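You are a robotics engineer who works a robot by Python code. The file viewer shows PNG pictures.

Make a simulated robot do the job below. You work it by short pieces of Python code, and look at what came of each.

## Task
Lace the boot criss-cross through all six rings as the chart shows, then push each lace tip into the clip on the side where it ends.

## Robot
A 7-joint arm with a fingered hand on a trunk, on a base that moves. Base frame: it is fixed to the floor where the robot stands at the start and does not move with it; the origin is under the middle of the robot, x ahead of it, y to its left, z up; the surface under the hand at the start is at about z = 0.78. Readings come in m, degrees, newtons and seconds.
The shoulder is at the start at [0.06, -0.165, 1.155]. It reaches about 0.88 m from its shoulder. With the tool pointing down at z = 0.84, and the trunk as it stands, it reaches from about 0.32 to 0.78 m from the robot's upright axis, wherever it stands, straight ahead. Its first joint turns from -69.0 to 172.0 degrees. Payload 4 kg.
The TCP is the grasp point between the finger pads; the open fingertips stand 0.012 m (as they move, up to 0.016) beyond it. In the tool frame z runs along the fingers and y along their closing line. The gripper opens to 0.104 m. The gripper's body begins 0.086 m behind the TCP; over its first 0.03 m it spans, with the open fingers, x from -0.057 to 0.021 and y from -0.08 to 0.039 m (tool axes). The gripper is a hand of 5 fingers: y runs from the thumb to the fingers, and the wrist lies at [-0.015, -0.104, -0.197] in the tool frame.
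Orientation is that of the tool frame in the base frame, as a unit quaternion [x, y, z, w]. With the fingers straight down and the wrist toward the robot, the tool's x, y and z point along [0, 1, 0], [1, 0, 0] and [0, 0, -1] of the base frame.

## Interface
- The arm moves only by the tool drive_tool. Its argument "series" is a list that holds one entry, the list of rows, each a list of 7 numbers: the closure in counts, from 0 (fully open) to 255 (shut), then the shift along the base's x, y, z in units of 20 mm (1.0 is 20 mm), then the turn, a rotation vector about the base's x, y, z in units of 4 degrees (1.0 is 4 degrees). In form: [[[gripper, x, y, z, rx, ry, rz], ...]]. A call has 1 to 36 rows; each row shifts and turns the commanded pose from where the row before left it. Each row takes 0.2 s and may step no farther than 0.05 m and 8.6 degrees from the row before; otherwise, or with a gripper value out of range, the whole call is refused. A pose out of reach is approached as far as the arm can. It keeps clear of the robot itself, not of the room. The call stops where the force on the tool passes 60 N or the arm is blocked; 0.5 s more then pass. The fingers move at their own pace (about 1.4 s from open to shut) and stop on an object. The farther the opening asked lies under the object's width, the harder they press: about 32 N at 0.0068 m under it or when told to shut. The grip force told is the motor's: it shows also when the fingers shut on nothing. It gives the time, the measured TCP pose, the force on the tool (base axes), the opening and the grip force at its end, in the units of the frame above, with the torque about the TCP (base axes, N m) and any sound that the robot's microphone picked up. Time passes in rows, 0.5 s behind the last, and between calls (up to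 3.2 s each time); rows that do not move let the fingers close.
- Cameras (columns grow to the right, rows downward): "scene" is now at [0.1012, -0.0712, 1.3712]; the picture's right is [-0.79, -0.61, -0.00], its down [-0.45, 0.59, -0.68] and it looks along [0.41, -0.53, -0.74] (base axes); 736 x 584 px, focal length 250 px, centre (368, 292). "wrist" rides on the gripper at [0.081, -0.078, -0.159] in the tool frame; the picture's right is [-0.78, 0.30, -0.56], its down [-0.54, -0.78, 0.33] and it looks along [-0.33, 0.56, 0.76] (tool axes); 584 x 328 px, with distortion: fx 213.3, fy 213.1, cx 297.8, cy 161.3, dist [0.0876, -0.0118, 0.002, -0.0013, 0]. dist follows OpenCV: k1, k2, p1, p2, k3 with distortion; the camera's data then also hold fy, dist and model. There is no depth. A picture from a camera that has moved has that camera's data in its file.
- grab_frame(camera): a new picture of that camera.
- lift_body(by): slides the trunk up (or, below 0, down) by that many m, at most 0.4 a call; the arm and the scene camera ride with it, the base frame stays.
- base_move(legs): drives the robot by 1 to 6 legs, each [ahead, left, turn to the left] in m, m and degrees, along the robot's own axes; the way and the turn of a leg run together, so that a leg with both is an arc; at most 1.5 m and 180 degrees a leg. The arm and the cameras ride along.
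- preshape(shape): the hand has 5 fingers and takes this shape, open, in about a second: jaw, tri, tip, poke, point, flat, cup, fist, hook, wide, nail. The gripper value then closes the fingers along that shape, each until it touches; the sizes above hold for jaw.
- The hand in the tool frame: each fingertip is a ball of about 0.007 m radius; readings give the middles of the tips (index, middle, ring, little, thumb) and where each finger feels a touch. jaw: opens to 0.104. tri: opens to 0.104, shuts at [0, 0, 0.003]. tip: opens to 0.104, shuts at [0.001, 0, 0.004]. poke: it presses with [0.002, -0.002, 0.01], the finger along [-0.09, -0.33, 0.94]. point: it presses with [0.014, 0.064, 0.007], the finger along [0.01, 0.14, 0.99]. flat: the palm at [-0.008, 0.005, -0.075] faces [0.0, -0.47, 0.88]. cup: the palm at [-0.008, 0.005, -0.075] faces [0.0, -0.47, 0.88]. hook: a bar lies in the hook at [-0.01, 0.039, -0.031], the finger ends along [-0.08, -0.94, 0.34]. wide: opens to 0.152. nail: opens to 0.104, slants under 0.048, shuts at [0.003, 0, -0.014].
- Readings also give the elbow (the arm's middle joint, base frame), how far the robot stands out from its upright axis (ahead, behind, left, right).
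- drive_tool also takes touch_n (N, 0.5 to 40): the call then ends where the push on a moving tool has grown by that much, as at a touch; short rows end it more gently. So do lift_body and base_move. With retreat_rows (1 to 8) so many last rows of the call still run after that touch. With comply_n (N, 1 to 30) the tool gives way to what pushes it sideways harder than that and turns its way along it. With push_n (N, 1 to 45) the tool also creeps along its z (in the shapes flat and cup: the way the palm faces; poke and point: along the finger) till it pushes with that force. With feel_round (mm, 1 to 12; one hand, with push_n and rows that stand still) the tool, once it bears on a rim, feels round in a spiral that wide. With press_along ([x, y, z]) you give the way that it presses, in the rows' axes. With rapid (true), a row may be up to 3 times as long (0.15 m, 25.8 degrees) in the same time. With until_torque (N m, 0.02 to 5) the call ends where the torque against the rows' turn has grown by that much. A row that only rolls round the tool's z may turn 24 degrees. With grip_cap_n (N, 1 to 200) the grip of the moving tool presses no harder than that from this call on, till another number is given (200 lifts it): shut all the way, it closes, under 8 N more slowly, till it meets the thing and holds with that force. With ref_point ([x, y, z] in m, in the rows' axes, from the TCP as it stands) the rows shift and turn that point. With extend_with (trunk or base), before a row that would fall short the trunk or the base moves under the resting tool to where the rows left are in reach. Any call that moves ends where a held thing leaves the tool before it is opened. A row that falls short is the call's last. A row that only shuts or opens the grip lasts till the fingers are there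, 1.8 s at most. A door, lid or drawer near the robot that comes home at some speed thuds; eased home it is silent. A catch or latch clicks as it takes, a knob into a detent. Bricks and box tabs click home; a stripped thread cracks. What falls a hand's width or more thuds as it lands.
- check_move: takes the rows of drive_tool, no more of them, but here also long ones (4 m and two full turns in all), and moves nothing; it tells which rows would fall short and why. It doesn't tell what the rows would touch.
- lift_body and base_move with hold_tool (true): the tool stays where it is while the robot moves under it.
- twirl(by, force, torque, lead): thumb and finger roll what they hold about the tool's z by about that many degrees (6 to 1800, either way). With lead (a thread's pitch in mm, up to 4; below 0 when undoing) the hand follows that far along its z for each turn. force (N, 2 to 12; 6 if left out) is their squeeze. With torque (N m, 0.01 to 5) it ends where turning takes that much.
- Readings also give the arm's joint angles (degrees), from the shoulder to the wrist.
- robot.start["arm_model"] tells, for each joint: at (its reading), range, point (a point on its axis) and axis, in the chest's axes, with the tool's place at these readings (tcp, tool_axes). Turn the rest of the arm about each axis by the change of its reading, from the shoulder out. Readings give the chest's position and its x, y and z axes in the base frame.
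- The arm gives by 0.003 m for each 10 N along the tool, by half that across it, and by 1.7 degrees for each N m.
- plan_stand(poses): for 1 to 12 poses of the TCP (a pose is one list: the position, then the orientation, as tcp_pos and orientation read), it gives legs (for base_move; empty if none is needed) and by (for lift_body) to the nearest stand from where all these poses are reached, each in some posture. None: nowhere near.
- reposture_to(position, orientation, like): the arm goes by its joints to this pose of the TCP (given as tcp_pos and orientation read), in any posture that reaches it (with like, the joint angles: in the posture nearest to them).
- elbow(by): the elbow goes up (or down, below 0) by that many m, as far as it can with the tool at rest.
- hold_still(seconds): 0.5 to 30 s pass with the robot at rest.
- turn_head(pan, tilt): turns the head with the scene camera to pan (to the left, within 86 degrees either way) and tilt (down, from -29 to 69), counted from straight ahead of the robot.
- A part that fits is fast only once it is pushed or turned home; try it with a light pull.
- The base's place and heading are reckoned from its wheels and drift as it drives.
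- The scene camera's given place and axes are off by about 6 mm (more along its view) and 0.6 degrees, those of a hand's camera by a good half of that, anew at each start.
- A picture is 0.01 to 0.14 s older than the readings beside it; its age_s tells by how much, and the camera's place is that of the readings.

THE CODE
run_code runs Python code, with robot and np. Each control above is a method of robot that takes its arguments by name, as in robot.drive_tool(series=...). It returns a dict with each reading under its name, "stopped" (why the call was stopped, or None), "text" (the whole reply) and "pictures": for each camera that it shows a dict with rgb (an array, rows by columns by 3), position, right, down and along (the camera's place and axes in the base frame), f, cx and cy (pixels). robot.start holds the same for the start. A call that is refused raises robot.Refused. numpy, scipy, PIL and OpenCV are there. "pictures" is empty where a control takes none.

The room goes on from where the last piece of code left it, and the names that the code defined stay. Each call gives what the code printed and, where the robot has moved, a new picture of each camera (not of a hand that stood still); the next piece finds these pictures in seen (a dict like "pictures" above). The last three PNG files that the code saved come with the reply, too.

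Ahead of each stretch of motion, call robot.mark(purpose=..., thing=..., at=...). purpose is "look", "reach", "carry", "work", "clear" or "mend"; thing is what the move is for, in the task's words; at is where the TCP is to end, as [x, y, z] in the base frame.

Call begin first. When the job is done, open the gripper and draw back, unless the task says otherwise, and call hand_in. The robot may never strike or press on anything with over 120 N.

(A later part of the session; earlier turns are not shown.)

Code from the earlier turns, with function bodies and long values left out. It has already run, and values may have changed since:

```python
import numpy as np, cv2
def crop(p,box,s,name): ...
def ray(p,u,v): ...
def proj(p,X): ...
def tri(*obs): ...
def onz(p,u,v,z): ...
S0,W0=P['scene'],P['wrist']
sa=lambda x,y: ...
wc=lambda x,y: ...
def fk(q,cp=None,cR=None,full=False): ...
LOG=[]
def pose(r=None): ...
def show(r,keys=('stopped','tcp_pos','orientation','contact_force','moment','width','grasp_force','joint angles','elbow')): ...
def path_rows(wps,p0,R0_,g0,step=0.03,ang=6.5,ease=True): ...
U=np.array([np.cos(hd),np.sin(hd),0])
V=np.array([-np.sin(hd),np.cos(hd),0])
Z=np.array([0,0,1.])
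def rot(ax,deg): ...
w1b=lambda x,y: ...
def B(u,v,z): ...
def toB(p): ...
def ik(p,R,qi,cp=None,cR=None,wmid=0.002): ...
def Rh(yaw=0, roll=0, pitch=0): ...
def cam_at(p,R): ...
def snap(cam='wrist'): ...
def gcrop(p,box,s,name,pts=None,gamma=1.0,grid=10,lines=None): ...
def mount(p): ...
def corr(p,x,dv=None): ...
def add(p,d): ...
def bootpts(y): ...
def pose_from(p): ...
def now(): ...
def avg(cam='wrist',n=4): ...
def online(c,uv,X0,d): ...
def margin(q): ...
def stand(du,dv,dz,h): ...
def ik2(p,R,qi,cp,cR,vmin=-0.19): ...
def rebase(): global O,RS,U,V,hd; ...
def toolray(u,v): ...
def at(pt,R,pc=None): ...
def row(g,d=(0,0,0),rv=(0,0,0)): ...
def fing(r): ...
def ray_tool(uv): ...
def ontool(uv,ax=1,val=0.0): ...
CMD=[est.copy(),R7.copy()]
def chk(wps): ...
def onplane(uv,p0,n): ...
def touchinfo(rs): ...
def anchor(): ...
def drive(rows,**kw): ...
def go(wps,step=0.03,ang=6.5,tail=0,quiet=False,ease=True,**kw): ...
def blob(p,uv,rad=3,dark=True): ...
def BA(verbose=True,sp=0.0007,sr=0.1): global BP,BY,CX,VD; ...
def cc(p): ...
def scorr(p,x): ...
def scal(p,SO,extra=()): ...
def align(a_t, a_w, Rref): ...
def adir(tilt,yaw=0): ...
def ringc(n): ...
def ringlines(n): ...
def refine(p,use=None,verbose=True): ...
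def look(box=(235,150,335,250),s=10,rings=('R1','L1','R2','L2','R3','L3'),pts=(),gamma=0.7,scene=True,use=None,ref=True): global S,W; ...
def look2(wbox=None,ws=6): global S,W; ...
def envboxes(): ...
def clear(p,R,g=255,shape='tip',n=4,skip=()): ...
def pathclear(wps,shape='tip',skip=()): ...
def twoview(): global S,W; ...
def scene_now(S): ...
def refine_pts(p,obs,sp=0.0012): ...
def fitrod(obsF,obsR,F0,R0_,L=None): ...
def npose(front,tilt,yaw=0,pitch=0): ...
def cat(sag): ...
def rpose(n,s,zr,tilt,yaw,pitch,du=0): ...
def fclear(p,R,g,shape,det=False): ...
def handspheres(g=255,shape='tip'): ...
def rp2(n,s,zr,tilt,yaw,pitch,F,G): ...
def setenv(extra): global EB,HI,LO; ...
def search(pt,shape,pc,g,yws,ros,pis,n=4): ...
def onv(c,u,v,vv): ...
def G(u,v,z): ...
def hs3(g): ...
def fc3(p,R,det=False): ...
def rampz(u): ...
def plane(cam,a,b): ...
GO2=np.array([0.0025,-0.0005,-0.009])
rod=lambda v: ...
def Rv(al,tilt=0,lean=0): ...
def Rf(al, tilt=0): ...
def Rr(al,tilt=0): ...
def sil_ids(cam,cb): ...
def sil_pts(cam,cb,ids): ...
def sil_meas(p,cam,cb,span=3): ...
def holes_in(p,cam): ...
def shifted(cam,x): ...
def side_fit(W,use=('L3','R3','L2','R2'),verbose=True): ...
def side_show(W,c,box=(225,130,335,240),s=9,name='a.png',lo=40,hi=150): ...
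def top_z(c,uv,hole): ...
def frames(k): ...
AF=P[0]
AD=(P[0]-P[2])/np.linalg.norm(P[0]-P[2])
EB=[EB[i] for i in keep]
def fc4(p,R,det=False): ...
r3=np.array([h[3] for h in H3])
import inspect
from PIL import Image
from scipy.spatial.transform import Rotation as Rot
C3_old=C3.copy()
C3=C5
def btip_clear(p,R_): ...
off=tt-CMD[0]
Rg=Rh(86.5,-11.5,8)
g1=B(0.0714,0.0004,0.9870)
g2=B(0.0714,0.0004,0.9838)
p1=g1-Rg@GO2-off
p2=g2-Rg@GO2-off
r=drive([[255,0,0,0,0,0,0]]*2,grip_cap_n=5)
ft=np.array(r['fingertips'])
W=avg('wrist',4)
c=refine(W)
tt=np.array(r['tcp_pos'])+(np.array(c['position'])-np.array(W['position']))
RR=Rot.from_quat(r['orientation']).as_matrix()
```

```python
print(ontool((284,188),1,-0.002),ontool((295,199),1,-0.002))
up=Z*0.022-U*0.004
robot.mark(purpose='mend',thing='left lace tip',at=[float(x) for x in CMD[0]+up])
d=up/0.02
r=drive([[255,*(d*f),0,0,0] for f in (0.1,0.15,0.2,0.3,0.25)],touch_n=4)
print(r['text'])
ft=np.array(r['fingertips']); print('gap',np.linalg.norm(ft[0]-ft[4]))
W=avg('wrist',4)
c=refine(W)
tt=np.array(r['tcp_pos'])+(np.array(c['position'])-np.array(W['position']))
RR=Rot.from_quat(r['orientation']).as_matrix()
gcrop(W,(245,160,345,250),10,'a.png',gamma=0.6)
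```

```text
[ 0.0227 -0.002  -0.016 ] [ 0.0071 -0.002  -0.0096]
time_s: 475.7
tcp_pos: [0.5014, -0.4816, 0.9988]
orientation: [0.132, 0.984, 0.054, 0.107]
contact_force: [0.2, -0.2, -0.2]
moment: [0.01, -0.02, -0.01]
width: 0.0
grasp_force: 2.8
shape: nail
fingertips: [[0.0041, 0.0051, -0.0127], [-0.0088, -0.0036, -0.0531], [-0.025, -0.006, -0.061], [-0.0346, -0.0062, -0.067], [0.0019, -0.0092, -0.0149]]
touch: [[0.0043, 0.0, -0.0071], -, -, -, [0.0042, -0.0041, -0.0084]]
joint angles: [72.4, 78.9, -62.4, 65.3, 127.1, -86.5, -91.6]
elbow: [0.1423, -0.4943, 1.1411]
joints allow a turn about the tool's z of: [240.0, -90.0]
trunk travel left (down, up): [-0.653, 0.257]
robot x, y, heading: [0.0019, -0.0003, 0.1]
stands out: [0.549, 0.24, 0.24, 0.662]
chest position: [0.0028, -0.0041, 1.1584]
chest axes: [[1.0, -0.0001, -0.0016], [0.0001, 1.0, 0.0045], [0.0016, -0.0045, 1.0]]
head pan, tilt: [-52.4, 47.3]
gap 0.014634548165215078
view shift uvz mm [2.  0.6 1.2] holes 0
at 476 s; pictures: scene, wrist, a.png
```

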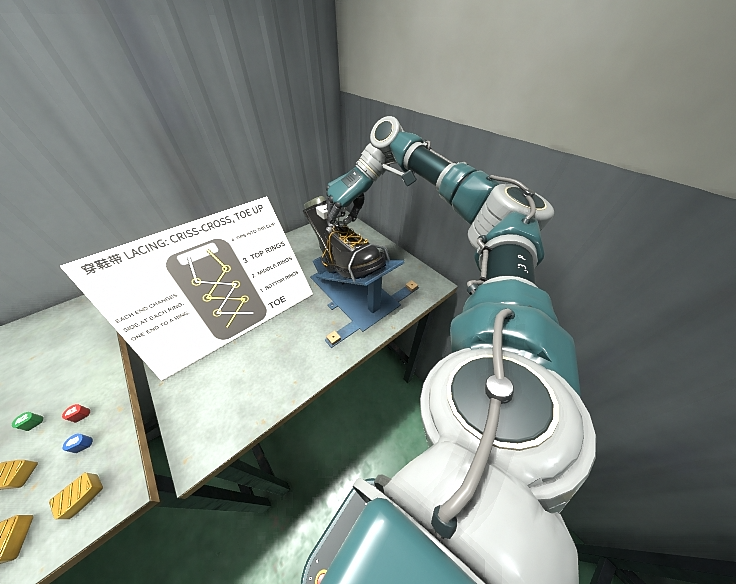

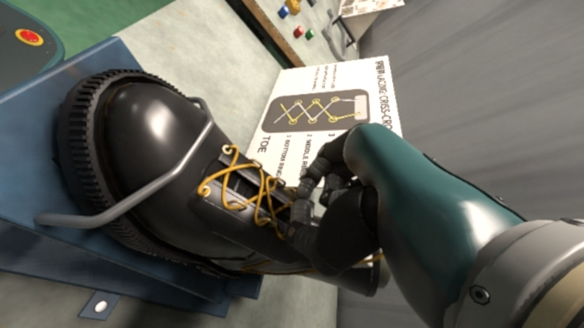

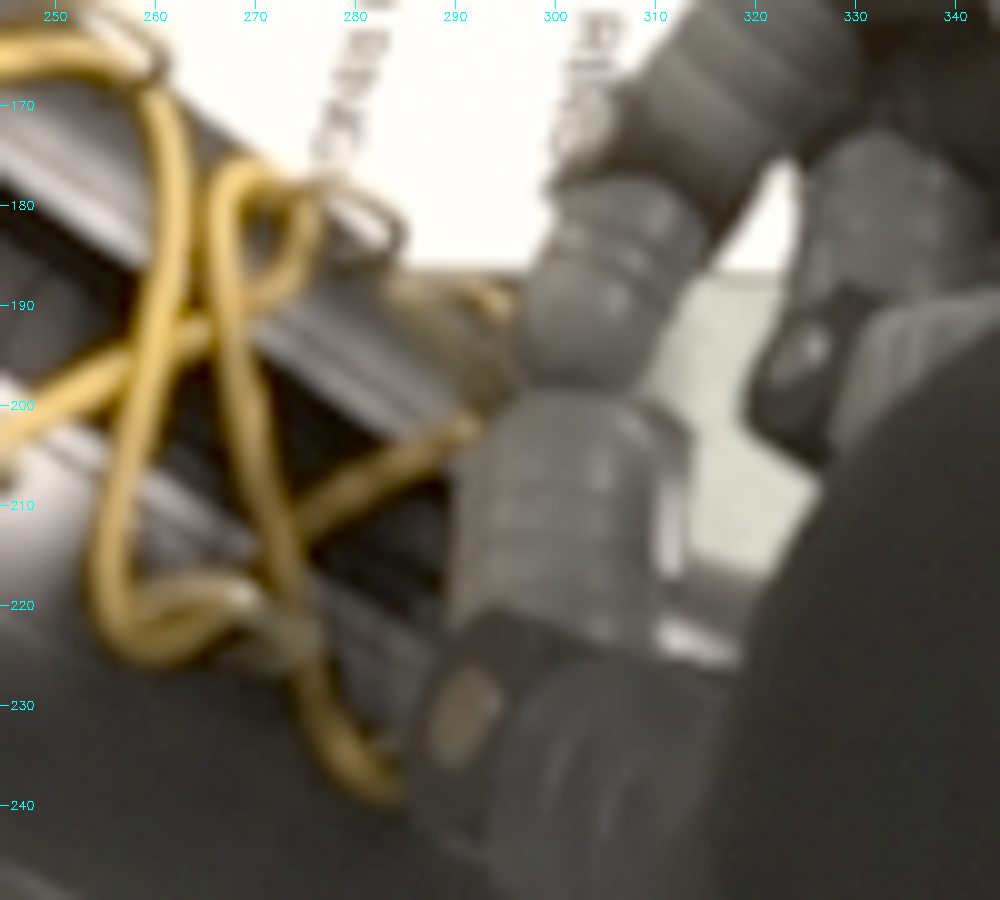

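```python
for l in LOG:
    if l.get('shape')=='nail' and l.get('grasp_force',0)>1.5 and l['time_s']>330:
        ft=np.array(l['fingertips']); t=l.get('touch') or [None]*5
        print(l['time_s'],l['grasp_force'],'gap %.1f'%(1000*np.linalg.norm(ft[0]-ft[4])),np.round(ft[0]*1000,1),np.round(ft[4]*1000,1),[None if x is None else list(np.round(np.array(x)*1000,1).tolist()) for x in (t[0],t[4])],l['contact_force'],l.get('heard'))
```

```text
360.8 5.5 gap 15.1 [  3.5   6.9 -13.3] [  2.5  -8.1 -14.8] [[0.5, 1.3, -8.9], [2.2, -2.7, -7.9]] [1.6, 0.1, 2.9] None
363.2 5.6 gap 14.7 [  3.9   6.2 -11.5] [  2.5  -8.1 -14.8] [[-0.6, 2.6, -7.6], [-0.1, -1.8, -8.1]] [-0.1, 0.1, 0.0] None
367.5 4.6 gap 13.3 [  4.4   4.9 -14.3] [  3.1  -8.3 -15.7] [[2.2, 1.3, -10.1], [3.3, -2.6, -9.1]] [-0.2, 0.0, 0.4] None
370.1 5.3 gap 12.5 [  4.3   5.3 -13. ] [  2.1  -6.7 -15.7] [[3.5, 1.6, -8.8], [1.7, -2.3, -8.1]] [0.2, 0.2, -0.1] None
372.6 5.0 gap 12.5 [  4.3   5.3 -13. ] [  2.1  -6.7 -15.7] [[3.8, 2.7, -9.4], [3.3, -2.1, -7.8]] [1.1, 0.1, 0.1] None
374.2 5.0 gap 12.5 [  4.3   5.3 -13. ] [  2.1  -6.7 -15.7] [[3.4, 1.9, -8.5], [2.0, -2.1, -8.4]] [1.0, -0.3, 0.1] None
379.1 4.7 gap 13.3 [  3.9   6.2 -11.9] [  2.7  -6.5 -15.8] [[3.4, 1.7, -7.7], [2.2, -1.7, -7.8]] [0.4, -0.5, -0.9] None
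382.0 4.9 gap 13.3 [  3.9   6.2 -11.9] [  2.7  -6.5 -15.8] [[2.1, 1.9, -8.0], [1.0, -1.4, -8.4]] [-0.7, -1.0, 0.5] None
385.2 4.8 gap 13.0 [  3.8   5.8 -13.6] [  2.9  -7.  -15.6] [[3.3, 0.8, -7.7], [3.2, -2.2, -8.3]] [0.1, -0.1, 0.2] None
386.5 10.1 gap 12.6 [  3.5   5.4 -13.5] [  2.9  -7.  -15.6] [[3.0, 1.4, -9.2], [3.4, -2.1, -7.6]] [0.1, 0.1, -0.2] None
389.1 9.5 gap 13.0 [  3.7   5.7 -12.9] [  2.9  -7.  -15.6] [[4.5, 1.6, -8.0], [1.4, -0.7, -7.3]] [0.1, -0.3, -0.3] None
391.2 9.1 gap 12.7 [  3.7   5.7 -12.9] [  2.1  -6.7 -15.2] [[3.3, 2.0, -8.7], [0.6, -0.7, -7.8]] [1.1, -0.1, 5.9] None
393.2 8.7 gap 12.7 [  3.7   5.7 -12.9] [  2.1  -6.7 -15.2] [[3.5, 2.0, -7.7], [0.1, -1.2, -8.2]] [0.6, 1.6, 4.0] snap
397.3 9.7 gap 13.8 [  5.2   5.9 -12.8] [  2.9  -7.5 -15.3] [[2.0, 1.2, -8.7], [1.1, -3.6, -7.6]] [1.4, 0.9, 1.7] None
400.3 9.4 gap 13.8 [  4.5   5.9 -12.6] [  1.5  -7.4 -14.8] [[2.2, 0.8, -8.8], [-0.3, -3.2, -7.5]] [0.1, 1.0, 5.6] None
401.6 9.8 gap 14.4 [  5.1   6.5 -13.9] [  1.5  -7.4 -14.8] [[1.2, 1.1, -8.9], [1.6, -2.7, -7.5]] [0.6, 1.8, 0.3] None
404.7 10.2 gap 14.9 [  5.1   6.5 -13.9] [  3.9  -8.4 -13.9] [[1.5, 1.3, -9.4], [3.8, -2.9, -8.7]] [0.2, 0.1, -0.4] None
406.8 10.0 gap 14.9 [  5.1   6.5 -13.9] [  3.9  -8.4 -13.9] [[1.5, 0.6, -9.0], [4.0, -3.4, -8.1]] [-0.2, -0.1, 0.4] None
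408.6 10.0 gap 14.7 [  5.1   6.5 -13.9] [  2.5  -7.9 -15. ] [[2.1, 0.2, -8.8], [1.5, -2.8, -8.7]] [0.3, 1.1, 3.7] None
409.8 9.8 gap 14.7 [  5.1   6.5 -13.9] [  2.5  -7.9 -15. ] [[2.3, 1.1, -9.5], [1.3, -3.2, -8.6]] [1.5, -1.1, 3.9] None
411.0 9.9 gap 14.6 [  5.1   6.5 -13.9] [  1.7  -7.6 -15.3] [[1.4, 1.7, -8.8], [1.6, -2.8, -9.4]] [1.3, -0.1, 4.9] None
412.2 10.5 gap 14.6 [  5.1   6.5 -13.9] [  1.7  -7.6 -15.3] [[1.8, 1.3, -8.8], [1.7, -3.0, -9.8]] [0.3, 0.5, 5.0] None
413.4 20.6 gap 14.1 [  3.9   6.1 -12.8] [  1.7  -7.6 -15.3] [[2.4, 1.6, -9.1], [4.2, -2.2, -9.7]] [-0.1, 0.5, 4.1] None
414.6 19.9 gap 14.1 [  3.9   6.1 -12.8] [  1.7  -7.6 -15.3] [[3.2, 0.9, -9.6], [3.7, -2.3, -8.9]] [-0.6, 1.6, 5.3] None
415.8 19.8 gap 14.1 [  3.9   6.1 -12.8] [  1.7  -7.6 -15.3] [[2.7, 0.6, -9.2], [3.9, -2.9, -9.2]] [-1.0, 0.1, 7.0] None
417.0 20.3 gap 13.2 [  3.9   6.1 -12.8] [  2.4  -6.8 -15.3] [[2.8, 0.6, -9.7], [4.1, -3.6, -9.0]] [0.4, -0.1, 9.4] None
418.2 20.4 gap 13.2 [  3.9   6.1 -12.8] [  2.4  -6.8 -15.3] [[2.7, 1.0, -9.1], [5.0, -2.3, -9.0]] [1.3, -0.3, 12.0] None
419.7 20.2 gap 13.2 [  3.9   6.1 -12.8] [  2.4  -6.8 -15.3] [[2.9, 1.8, -9.5], [3.7, -3.5, -9.4]] [0.8, 0.2, 4.8] None
421.2 19.7 gap 13.8 [  3.9   6.1 -12.8] [  2.7  -7.5 -14.7] [[2.2, 0.5, -8.6], [5.5, -2.9, -9.1]] [0.3, -1.2, 0.9] None
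422.4 19.8 gap 12.0 [  4.1   4.3 -13.4] [  2.7  -7.5 -14.7] [[4.4, 1.0, -9.8], [5.7, -2.4, -9.3]] [0.5, -0.6, 0.0] None
423.5 20.0 gap 12.0 [  4.1   4.3 -13.4] [  2.7  -7.5 -14.7] [[3.0, 0.9, -10.1], [5.5, -3.4, -8.8]] [-0.2, -1.5, -0.4] None
424.6 19.2 gap 12.1 [  4.1   4.3 -13.4] [  3.6  -7.7 -14.9] [[2.7, 0.8, -10.1], [5.8, -3.2, -9.6]] [-0.2, -1.1, -0.2] None
425.7 20.1 gap 12.1 [  4.1   4.3 -13.4] [  3.6  -7.7 -14.9] [[3.3, 0.3, -9.8], [6.9, -2.5, -8.6]] [-2.3, -1.5, 0.3] None
427.0 20.2 gap 12.9 [  4.1   4.3 -13.4] [  4.7  -8.5 -14.8] [[2.4, 0.2, -9.0], [7.8, -2.9, -9.5]] [-2.3, -0.9, 0.5] None
428.3 20.1 gap 12.0 [  4.1   4.3 -13.4] [  3.5  -7.6 -14.6] [[3.3, 0.3, -9.0], [7.1, -2.9, -9.6]] [-0.9, -1.8, -0.2] None
429.6 20.1 gap 12.0 [  4.1   4.3 -13.4] [  3.5  -7.6 -14.6] [[4.4, 0.0, -8.5], [7.8, -2.6, -9.1]] [-2.3, -2.4, 0.2] None
432.0 12.0 gap 12.0 [  4.1   4.3 -13.4] [  2.9  -7.5 -15.4] [[2.0, 0.6, -8.8], [3.2, -2.2, -8.7]] [0.1, 0.2, -1.0] pop
433.4 14.8 gap 14.3 [  4.8   6.6 -12.9] [  2.   -7.3 -14.8] [[6.0, 0.3, -9.0], [3.8, -3.2, -8.8]] [2.2, -0.7, 1.8] None
436.0 15.5 gap 13.3 [  4.3   5.8 -12.7] [  1.   -6.9 -14.7] [[5.0, 1.1, -9.0], [5.0, -2.6, -8.9]] [-0.5, -0.5, 1.2] snap
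448.7 5.2 gap 14.2 [  4.5   5.8 -14.3] [  3.4  -8.3 -15.1] [[3.2, 3.6, -7.9], [0.9, -3.5, -9.0]] [0.3, -1.1, 2.7] None
450.3 4.9 gap 14.2 [  4.5   5.8 -14.3] [  3.4  -8.3 -15.1] [[2.3, 1.7, -8.9], [2.9, -4.1, -8.9]] [0.2, 0.7, 0.4] None
454.4 5.2 gap 14.9 [  4.5   5.8 -14.3] [  2.   -8.9 -14.9] [[0.0, 0.8, -8.6], [1.6, -2.9, -8.9]] [0.4, 0.4, 0.4] None
456.8 11.8 gap 15.2 [  3.8   6.1 -13.4] [  2.   -8.9 -14.9] [[-0.1, 0.9, -6.9], [-1.8, -4.2, -7.2]] [0.2, 0.2, -0.2] None
458.5 12.7 gap 10.9 [  3.8   2.6 -15.4] [  3.   -8.2 -16.4] [None, None] [0.5, -0.6, 0.0] None
474.2 3.5 gap 14.2 [  4.8   5.2 -12.7] [  3.   -8.8 -14.6] [[5.0, 0.4, -6.5], [5.5, -4.7, -7.2]] [0.8, 0.4, 0.9] None
475.7 2.8 gap 14.6 [  4.1   5.1 -12.7] [  1.9  -9.2 -14.9] [[4.3, 0.0, -7.1], [4.2, -4.1, -8.4]] [0.2, -0.2, -0.2] None
at 476 s; pictures: none, as the robot has not moved
```

```python
C3=C3_old.copy()
from scipy.spatial.transform import Slerp
print([ (e[0], [np.round(x,4) for x in e[1:]]) if isinstance(e[0],str) else e for e in EB])
G0=np.array([0.0042,-0.002,-0.008]); F0=np.array([0.0235,-0.003,-0.0175])
R0=CMD[1].copy(); Rt=Rr(-74,0)
print('Rt axes in uvz', [np.round([Rt[:,i]@U,Rt[:,i]@V,Rt[2,i]],3) for i in range(3)])
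sl=Slerp([0,1],Rot.from_matrix([R0,Rt]))
g0=toB(CMD[0]+R0@G0); print(g0)
P=[(0.0,g0),(0.08,(0.062,0.008,1.03)),(0.3,(0.062,0.028,1.05)),(0.65,(0.082,0.05,1.052)),(0.92,(0.108,0.054,1.035)),(1.0,(0.121,0.046,1.018))]
wps=[]
for s,q in P[1:]:
    R_=sl(s).as_matrix(); wps.append((B(*q)-R_@G0,R_,255))
pp=[(CMD[0],R0,255)]+wps
for a,b in zip(pp[:-1],pp[1:]):
    s2=Slerp([0,1],Rot.from_matrix([a[1],b[1]]))
    for t in (0.33,0.66,1):
        print(fc4(a[0]+(b[0]-a[0])*t,s2(t).as_matrix(),True), btip_clear(a[0]+(b[0]-a[0])*t,s2(t).as_matrix())[0])
for z in (1.012,1.015,1.018):
    print(z,fc4(B(0.121,0.0266,z)-Rt@G0,Rt,True))
print(chk(wps))
```

```text
[('toe', [array([-0.085, -0.005]), array([-0.05,  0.05]), array([0.9   , 0.9777])]), ('body', [array([-0.005,  0.17 ]), array([-0.03,  0.03]), array([0.85  , 0.9677])]), ('body2', [array([-0.005,  0.17 ]), array([-0.048,  0.048]), array([0.85  , 0.9497])]), ('flapL', [array([-0.005,  0.108]), array([0.008, 0.03 ]), array([0.95  , 0.9797])]), ('flapR', [array([-0.005,  0.108]), array([-0.03 , -0.008]), array([0.95  , 0.9797])]), ('clip', [array([0.1165, 0.153 ]), array([-0.0245,  0.0245]), array([1.006 , 1.0262])]), ('shaft', [array([0.14, 0.23]), array([-0.038,  0.038]), array([0.9 , 1.02])]), ('shaft2', [array([0.165, 0.23 ]), array([-0.035,  0.035]), array([0.9 , 1.04])]), ('Btip', [array([0.122, 0.128]), array([-0.0165, -0.0105]), array([1.02 , 1.053])]), ('ramp', [array([0.06, 0.2 ]), array([-0.008,  0.008]), array([0.9 , 0.97])]), ('ramp', [array([0.066, 0.2  ]), array([-0.008,  0.008]), array([0.9  , 0.972])]), ('ramp', [array([0.072, 0.2  ]), array([-0.008,  0.008]), array([0.9  , 0.974])]), ('ramp', [array([0.078, 0.2  ]), array([-0.008,  0.008]), array([0.9   , 0.9757])]), ('ramp', [array([0.084, 0.2  ]), array([-0.008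,  0.008]), array([0.9   , 0.9773])]), ('ramp', [array([0.09, 0.2 ]), array([-0.008,  0.008]), array([0.9  , 0.979])]), ('ramp', [array([0.096, 0.2  ]), array([-0.008,  0.008]), array([0.9   , 0.9835])]), ('ramp', [array([0.102, 0.2  ]), array([-0.008,  0.008]), array([0.9   , 0.9877])]), ('ramp', [array([0.108, 0.2  ]), array([-0.008,  0.008]), array([0.9   , 0.9917])]), ('ramp', [array([0.114, 0.2  ]), array([-0.008,  0.008]), array([0.9   , 0.9957])]), ('ramp', [array([0.12, 0.2 ]), array([-0.008,  0.008]), array([0.9   , 0.9997])]), ('ramp', [array([0.126, 0.2  ]), array([-0.008,  0.008]), array([0.9  , 1.003])])]
Rt axes in uvz [array([ 0.066,  0.161, -0.985]), array([0.955, 0.276, 0.109]), array([ 0.289, -0.948, -0.136])]
[ 0.0661 -0.002   1.0051]
[(17.1, 'lDIP', 'Btip'), (18.3, 'nail', 'R2'), (20.8, 'thumb', 'R2'), (21.1, 'nail', 'L2')] 17.2
[(24.7, 'lDIP', 'Btip'), (27.2, 'nail', 'R2'), (28.4, 'nail', 'L2'), (29.1, 'nail', 'L2')] 23.0
[(33.7, 'lDIP', 'Btip'), (36.1, 'nail', 'L2'), (36.4, 'rDIP', 'Btip'), (36.5, 'nail', 'L2')] 30.8
[(41.8, 'nail', 'L2'), (42.6, 'nail', 'L2'), (43.3, 'nail', 'L2'), (43.8, 'idx', 'L2')] 42.0
[(48.2, 'nail', 'L2'), (48.4, 'nail', 'L2'), (48.8, 'nail', 'clip'), (49.5, 'nail', 'L2')] 53.6
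[(52.3, 'nail', 'clip'), (54.0, 'nail', 'clip'), (54.8, 'nail', 'L2'), (54.9, 'idx', 'clip')] 63.8
[(49.2, 'nail', 'clip'), (50.7, 'nail', 'clip'), (51.2, 'idx', 'clip'), (52.5, 'idx2', 'clip')] 66.0
[(47.7, 'nail', 'clip'), (48.7, 'nail', 'clip'), (48.9, 'idx', 'clip'), (49.3, 'nail', 'clip')] 67.4
[(47.9, 'nail', 'clip'), (48.0, 'idx', 'clip'), (48.0, 'nail', 'clip'), (48.2, 'nail', 'clip')] 69.8
[(40.8, 'nail', 'clip'), (41.4, 'idx', 'clip'), (41.4, 'nail', 'clip'), (41.6, 'nail', 'clip')] 67.4
[(35.0, 'nail', 'clip'), (35.8, 'nail', 'clip'), (36.1, 'nail', 'clip'), (36.3, 'idx', 'clip')] 65.6
[(30.3, 'nail', 'shaft'), (30.6, 'nail', 'clip'), (31.5, 'nail', 'clip'), (31.6, 'nail', 'clip')] 64.5
[(23.5, 'nail', 'shaft'), (25.6, 'idx', 'shaft'), (25.7, 'idx2', 'shaft'), (25.8, 'nail', 'clip')] 61.1
[(17.3, 'nail', 'shaft'), (18.9, 'idx', 'shaft'), (19.3, 'idx2', 'shaft'), (19.3, 'nail', 'shaft')] 57.7
[(12.2, 'nail', 'shaft'), (12.4, 'nail', 'shaft'), (12.9, 'idx', 'shaft'), (13.9, 'idx2', 'shaft')] 54.5
1.012 [(-2.4, 'idx2', 'shaft'), (-1.9, 'idxDIP', 'shaft'), (0.0, 'nail', 'clip'), (0.3, 'nail', 'clip')]
1.015 [(-2.4, 'idx2', 'shaft'), (-1.9, 'idxDIP', 'shaft'), (0.0, 'nail', 'clip'), (0.3, 'nail', 'clip')]
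1.018 [(-1.9, 'idx2', 'shaft'), (-1.0, 'idxDIP', 'shaft'), (0.0, 'nail', 'clip'), (0.3, 'nail', 'clip')]
every row is in reach
at 476 s; pictures: scene, wrist
```

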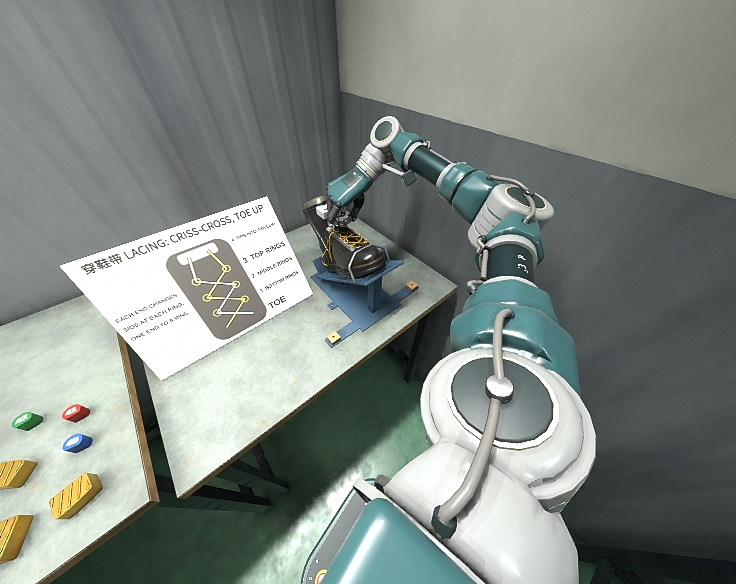

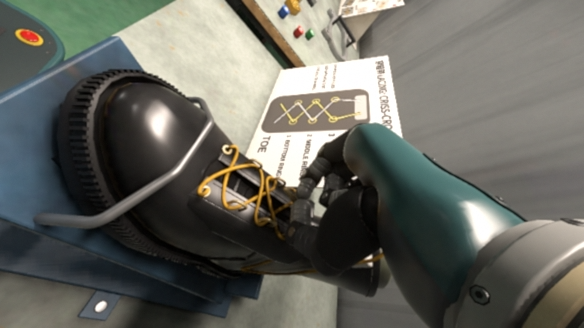

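```python
Rt=Rr(-69,0)
sl=Slerp([0,1],Rot.from_matrix([R0,Rt]))
P=[(0.08,(0.062,0.008,1.03)),(0.32,(0.064,0.028,1.048)),(0.66,(0.084,0.048,1.05)),(0.92,(0.108,0.05,1.034)),(1.0,(0.119,0.042,1.019))]
wps=[(B(*q)-sl(s).as_matrix()@G0,sl(s).as_matrix(),255) for s,q in P]
print(chk(wps))
robot.mark(purpose='carry',thing='left lace tip',at=[float(x) for x in wps[-1][0]])
r=go(wps,step=0.012,ang=7.5)
ft=np.array(r['fingertips']); print('gap',np.linalg.norm(ft[0]-ft[4]))
W=avg('wrist',4)
gcrop(W,(225,130,335,240),9,'a.png',gamma=0.7)
```

```text
every row is in reach

{'stopped': None, 'tcp_pos': [0.5592, -0.459, 1.023], 'orientation': [0.523, 0.545, -0.397, 0.522], 'contact_force': [-0.6, 0.5, 0.5], 'moment': [0.01, -0.02, -0.02], 'width': 0.0, 'grasp_force': 4.9, 'joint angles': [58.7, 70.5, -72.4, 113.9, -12.2, -86.6, 16.8], 'elbow': [0.1764, -0.4789, 1.1003]}
{"joints allow a turn about the tool's z of": [190.0, -170.0]}
reading-cmd mm [-0.7  1.   0.7] at [0.1236 0.0347 1.0223]
gap 0.012937155792522559
at 479 s; pictures: scene, wrist, a.png
```

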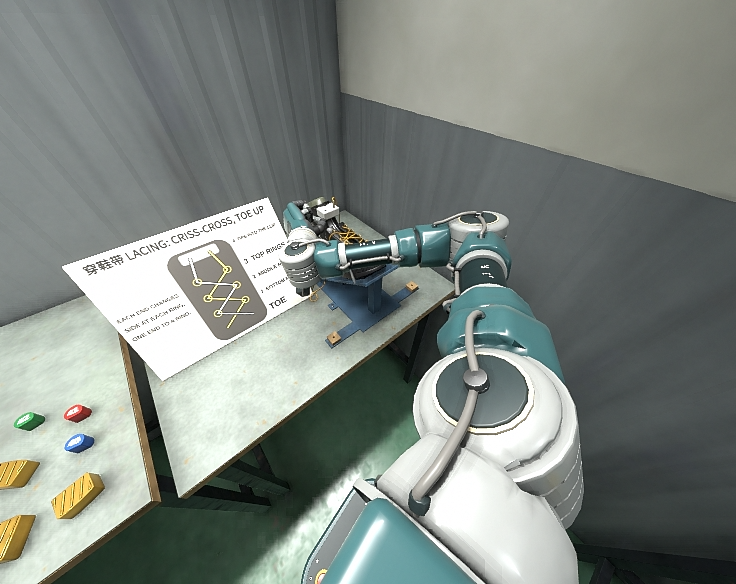

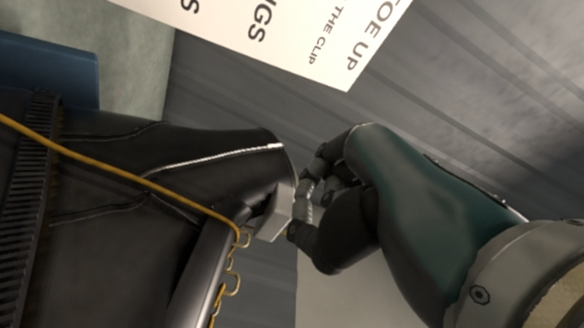

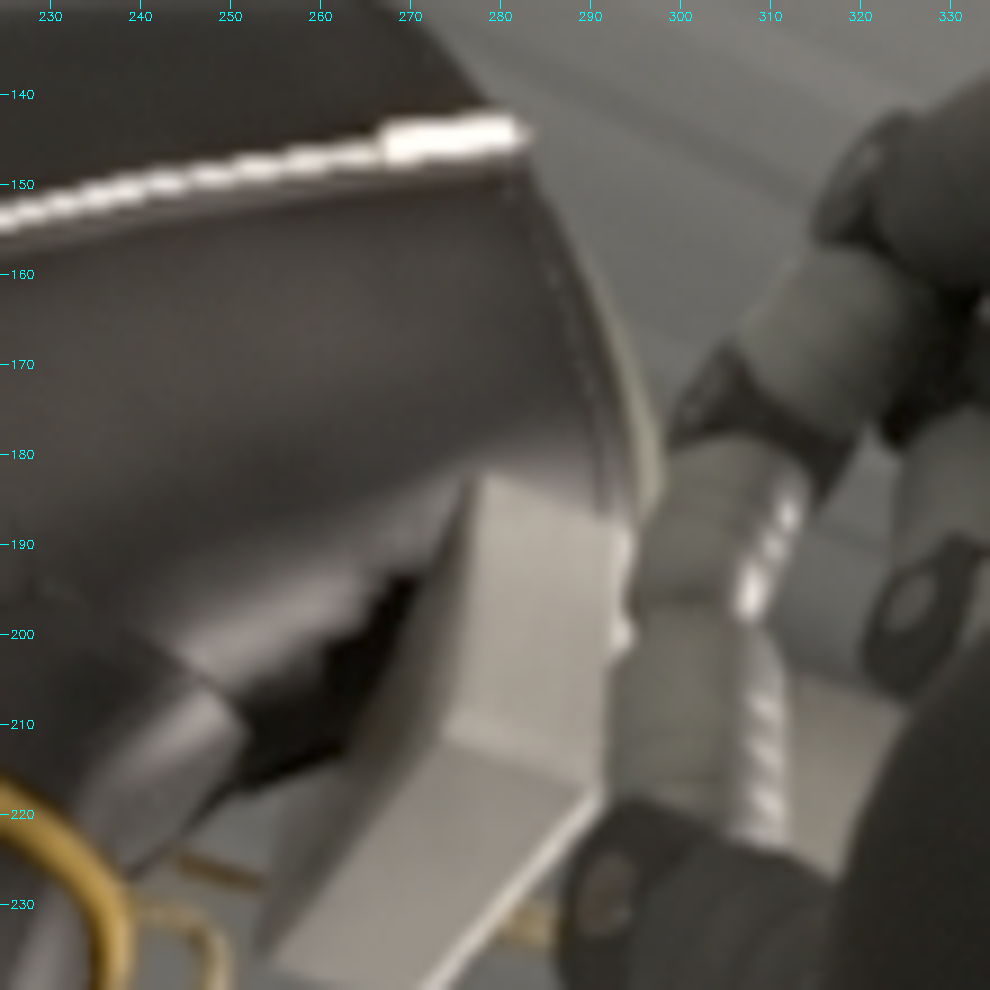

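```python
S=avg('scene',6)
gcrop(S,(260,180,420,350),6,'a.png',gamma=0.9)
Image.fromarray(np.clip((W['rgb']/255.)**0.7*255,0,255).astype('uint8')).resize((1460,820),Image.LANCZOS).save('b.png')
print(LOG[-1]['text'])
```

```text
time_s: 479.5
tcp_pos: [0.5592, -0.459, 1.023]
orientation: [0.523, 0.545, -0.397, 0.522]
contact_force: [-0.6, 0.5, 0.5]
moment: [0.01, -0.02, -0.02]
width: 0.0
grasp_force: 4.9
shape: nail
fingertips: [[0.0054, 0.0046, -0.0132], [-0.0078, -0.0027, -0.057], [-0.0252, -0.0048, -0.0643], [-0.0359, -0.0061, -0.0687], [0.0016, -0.0072, -0.0169]]
joint angles: [58.7, 70.5, -72.4, 113.9, -12.2, -86.6, 16.8]
elbow: [0.1764, -0.4789, 1.1003]
joints allow a turn about the tool's z of: [190.0, -170.0]
trunk travel left (down, up): [-0.653, 0.257]
robot x, y, heading: [0.0019, -0.0003, 0.1]
stands out: [0.603, 0.24, 0.24, 0.555]
chest position: [0.0026, -0.0049, 1.1615]
chest axes: [[1.0, 0.0, -0.0021], [0.0, 1.0, 0.0036], [0.0021, -0.0036, 1.0]]
head pan, tilt: [-52.4, 47.3]
at 479 s; pictures: a.png, b.png
```

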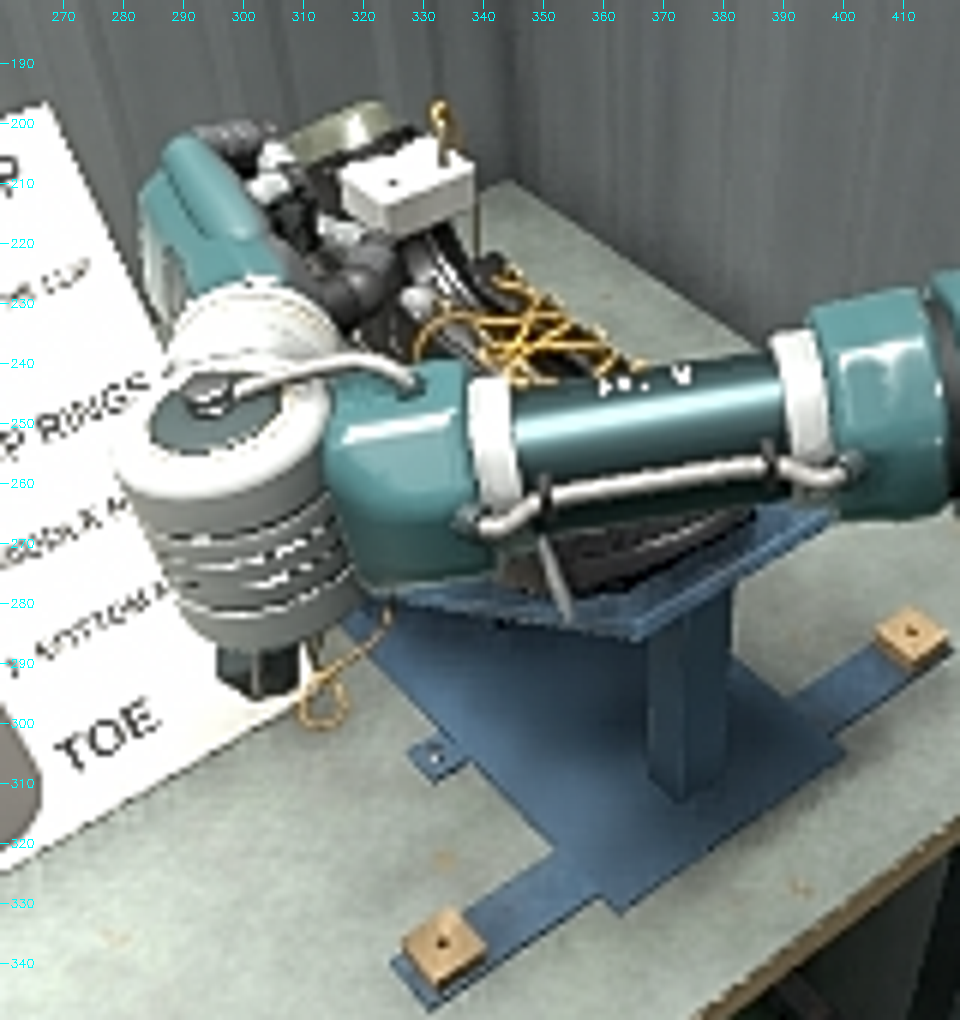

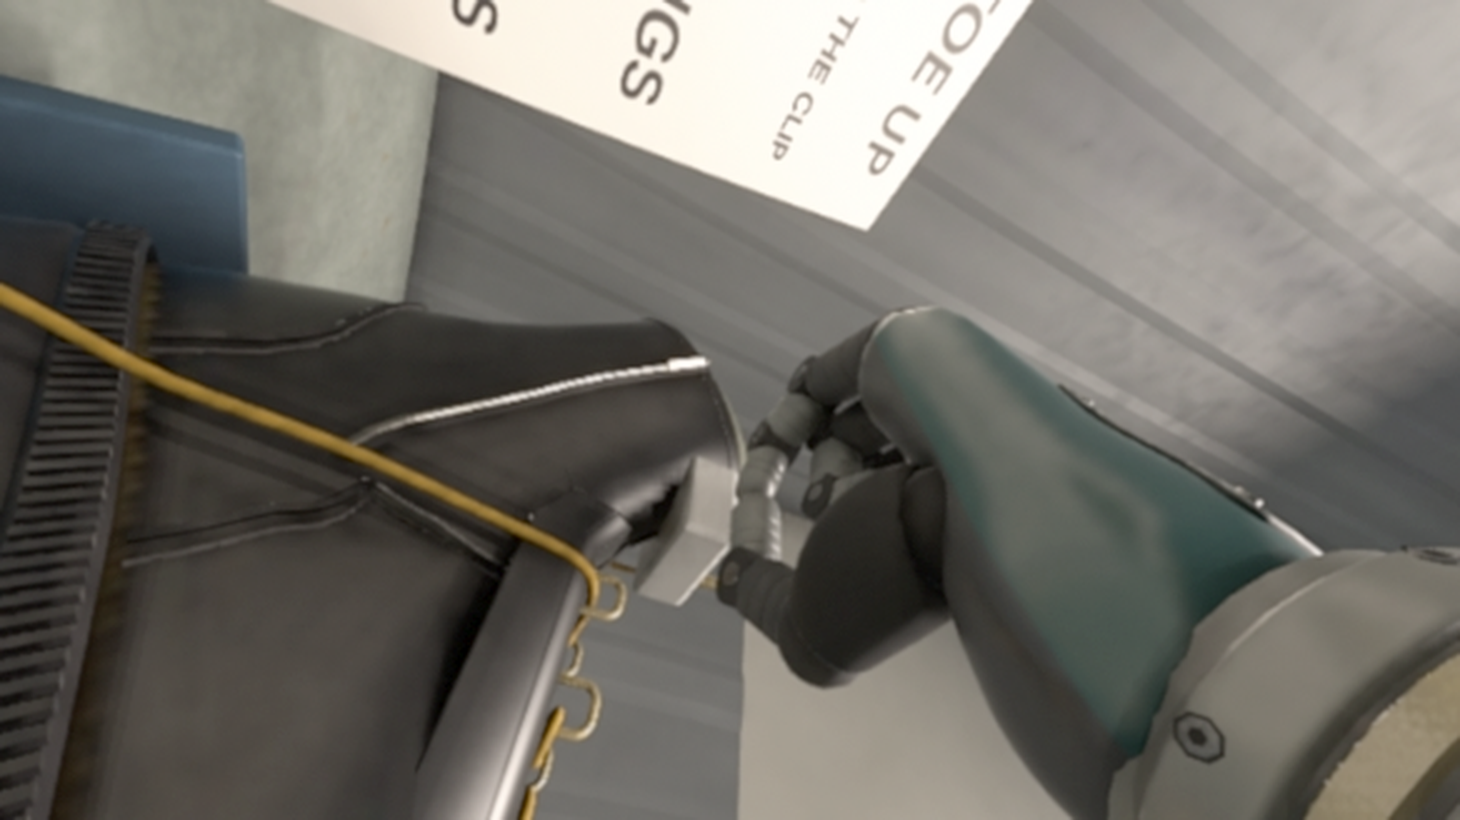

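```python
gcrop(S,(295,272,345,312),20,'a.png',gamma=1.0,grid=5)
for px in ((313,298),(311,288),(324,283),(310,297),(270,320),(300,301)):
    p=onz(S,px,0.782); print(px,np.round(p,4),toB(p))
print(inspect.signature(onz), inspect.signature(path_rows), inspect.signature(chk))
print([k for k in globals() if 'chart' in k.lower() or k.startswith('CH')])
```

```text
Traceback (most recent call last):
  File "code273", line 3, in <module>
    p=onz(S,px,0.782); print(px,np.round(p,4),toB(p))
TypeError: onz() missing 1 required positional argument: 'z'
at 479 s; pictures: a.png
```

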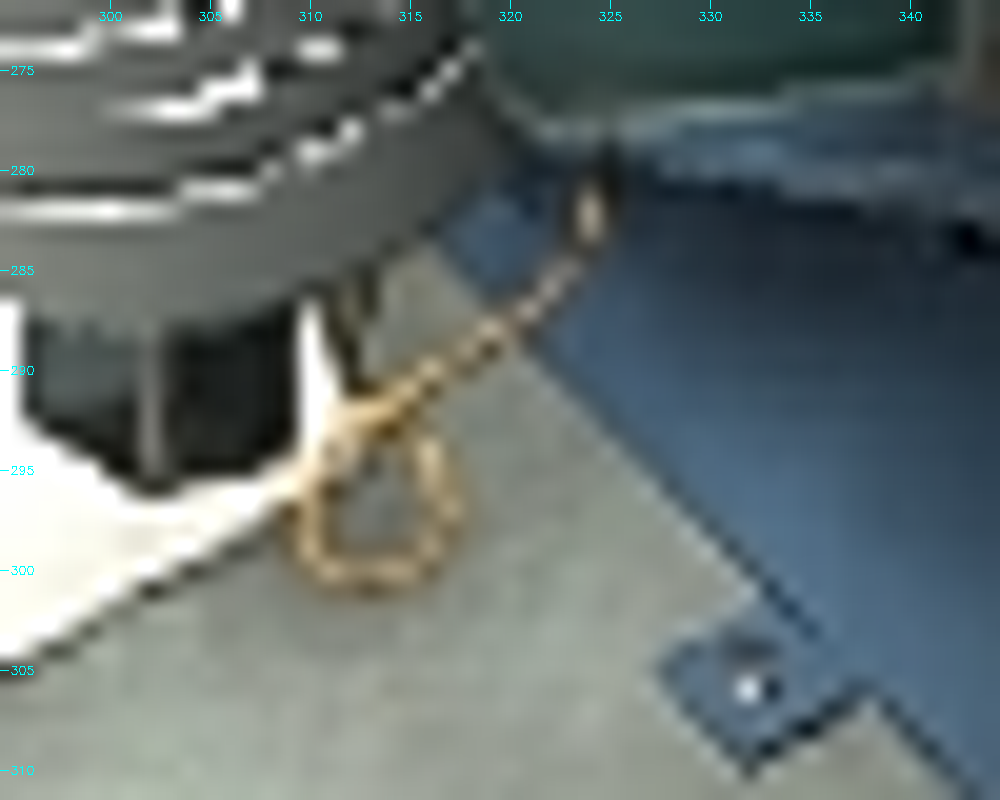

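```python
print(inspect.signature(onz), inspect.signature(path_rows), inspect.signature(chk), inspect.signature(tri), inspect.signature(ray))
for px in ((313,298),(313,301),(312,286),(312.5,291),(324,283),(313,292),(297,304),(316.5,283.5),(332,306)):
    p=onz(S,px[0],px[1],0.782); print(px,np.round(p,4),toB(p))
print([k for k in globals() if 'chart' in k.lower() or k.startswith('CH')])
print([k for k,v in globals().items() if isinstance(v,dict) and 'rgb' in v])
```

```text
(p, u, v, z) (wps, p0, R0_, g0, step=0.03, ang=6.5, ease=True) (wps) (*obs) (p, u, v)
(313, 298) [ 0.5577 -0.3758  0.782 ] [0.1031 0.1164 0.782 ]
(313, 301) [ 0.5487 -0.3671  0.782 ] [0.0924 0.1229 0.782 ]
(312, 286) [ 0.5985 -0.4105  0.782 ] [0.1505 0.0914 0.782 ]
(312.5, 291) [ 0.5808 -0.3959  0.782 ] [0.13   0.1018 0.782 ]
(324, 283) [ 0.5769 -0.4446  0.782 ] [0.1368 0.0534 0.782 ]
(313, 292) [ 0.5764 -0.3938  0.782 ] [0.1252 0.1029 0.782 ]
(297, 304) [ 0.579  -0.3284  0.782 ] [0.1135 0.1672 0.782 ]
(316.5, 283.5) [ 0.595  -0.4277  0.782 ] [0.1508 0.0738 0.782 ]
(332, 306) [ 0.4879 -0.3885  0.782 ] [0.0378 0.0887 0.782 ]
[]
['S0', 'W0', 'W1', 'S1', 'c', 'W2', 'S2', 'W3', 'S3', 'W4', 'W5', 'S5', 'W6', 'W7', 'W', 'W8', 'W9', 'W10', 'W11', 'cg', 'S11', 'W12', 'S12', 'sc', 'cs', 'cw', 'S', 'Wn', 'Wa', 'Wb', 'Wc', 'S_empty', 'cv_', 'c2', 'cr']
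at 479 s; pictures: none, as the robot has not moved
```

```python
ims=[]
for nm in ('S0','S12','S_empty','S'):
    a=np.clip(globals()[nm]['rgb'],0,255).astype('uint8')[255:325,285:355]
    ims.append(np.array(Image.fromarray(a).resize((560,560),Image.BICUBIC)))
Image.fromarray(np.vstack([np.hstack(ims[:2]),np.hstack(ims[2:])])).save('a.png')
```

```text
at 479 s; pictures: a.png
```

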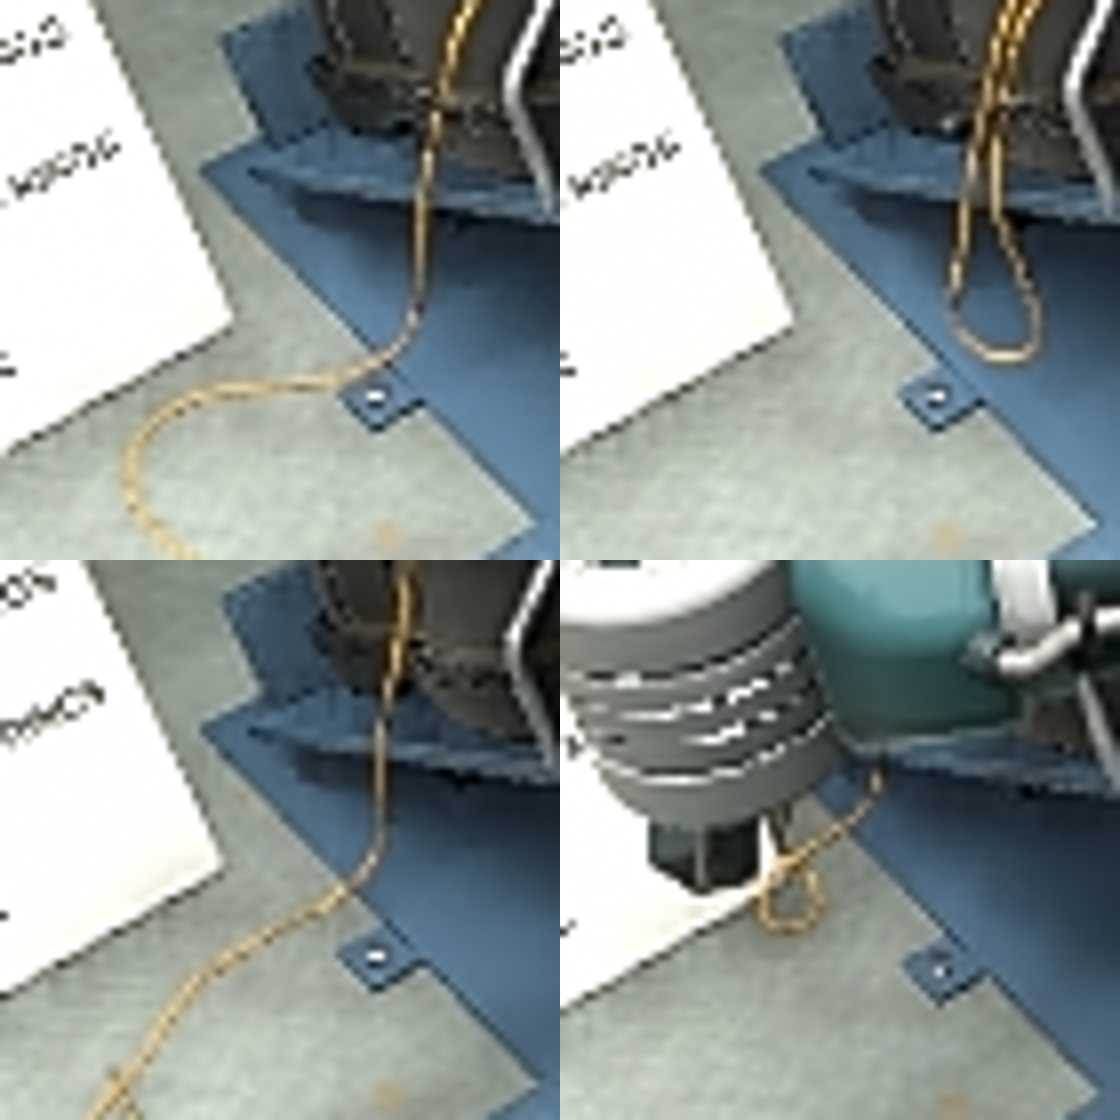

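```python
gcrop(S0,(290,230,430,350),8,'a.png',gamma=0.9)
Image.fromarray(np.clip((c['rgb']/255.)**0.8*255,0,255).astype('uint8')).resize((1168,656),Image.LANCZOS).save('b.png')
gcrop(S,(40,180,330,400),4,'c.png',gamma=1.0,grid=20)
print(toB(np.array(c['position'])), [ (k,np.round(toB(np.array(globals()[k]['position'])),3)) for k in ('W0','W1','W2','W3','W4','W5','W6','W7','W8','W9','W10','W11','W12','Wn','Wa','Wb','Wc')])
```

```text
[-0.0412 -0.0884  1.1279] [('W0', array([-0.196,  0.114,  1.311])), ('W1', array([-0.074, -0.001,  1.25 ])), ('W2', array([-0.031,  0.124,  1.076])), ('W3', array([-0.277,  0.114,  0.901])), ('W4', array([-0.262,  0.101,  0.782])), ('W5', array([-0.266,  0.102,  0.78 ])), ('W6', array([-0.266,  0.102,  0.781])), ('W7', array([-0.259,  0.101,  0.781])), ('W8', array([-0.264,  0.104,  0.778])), ('W9', array([-0.259,  0.102,  0.778])), ('W10', array([-0.26 ,  0.102,  0.778])), ('W11', array([-0.26 ,  0.104,  0.836])), ('W12', array([-0.07 ,  0.048,  1.254])), ('Wn', array([-0.048,  0.087,  1.172])), ('Wa', array([-0.233, -0.112,  1.016])), ('Wb', array([-0.294, -0.128,  0.866])), ('Wc', array([-0.268, -0.129,  0.785]))]
at 479 s; pictures: a.png, b.png, c.png
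```

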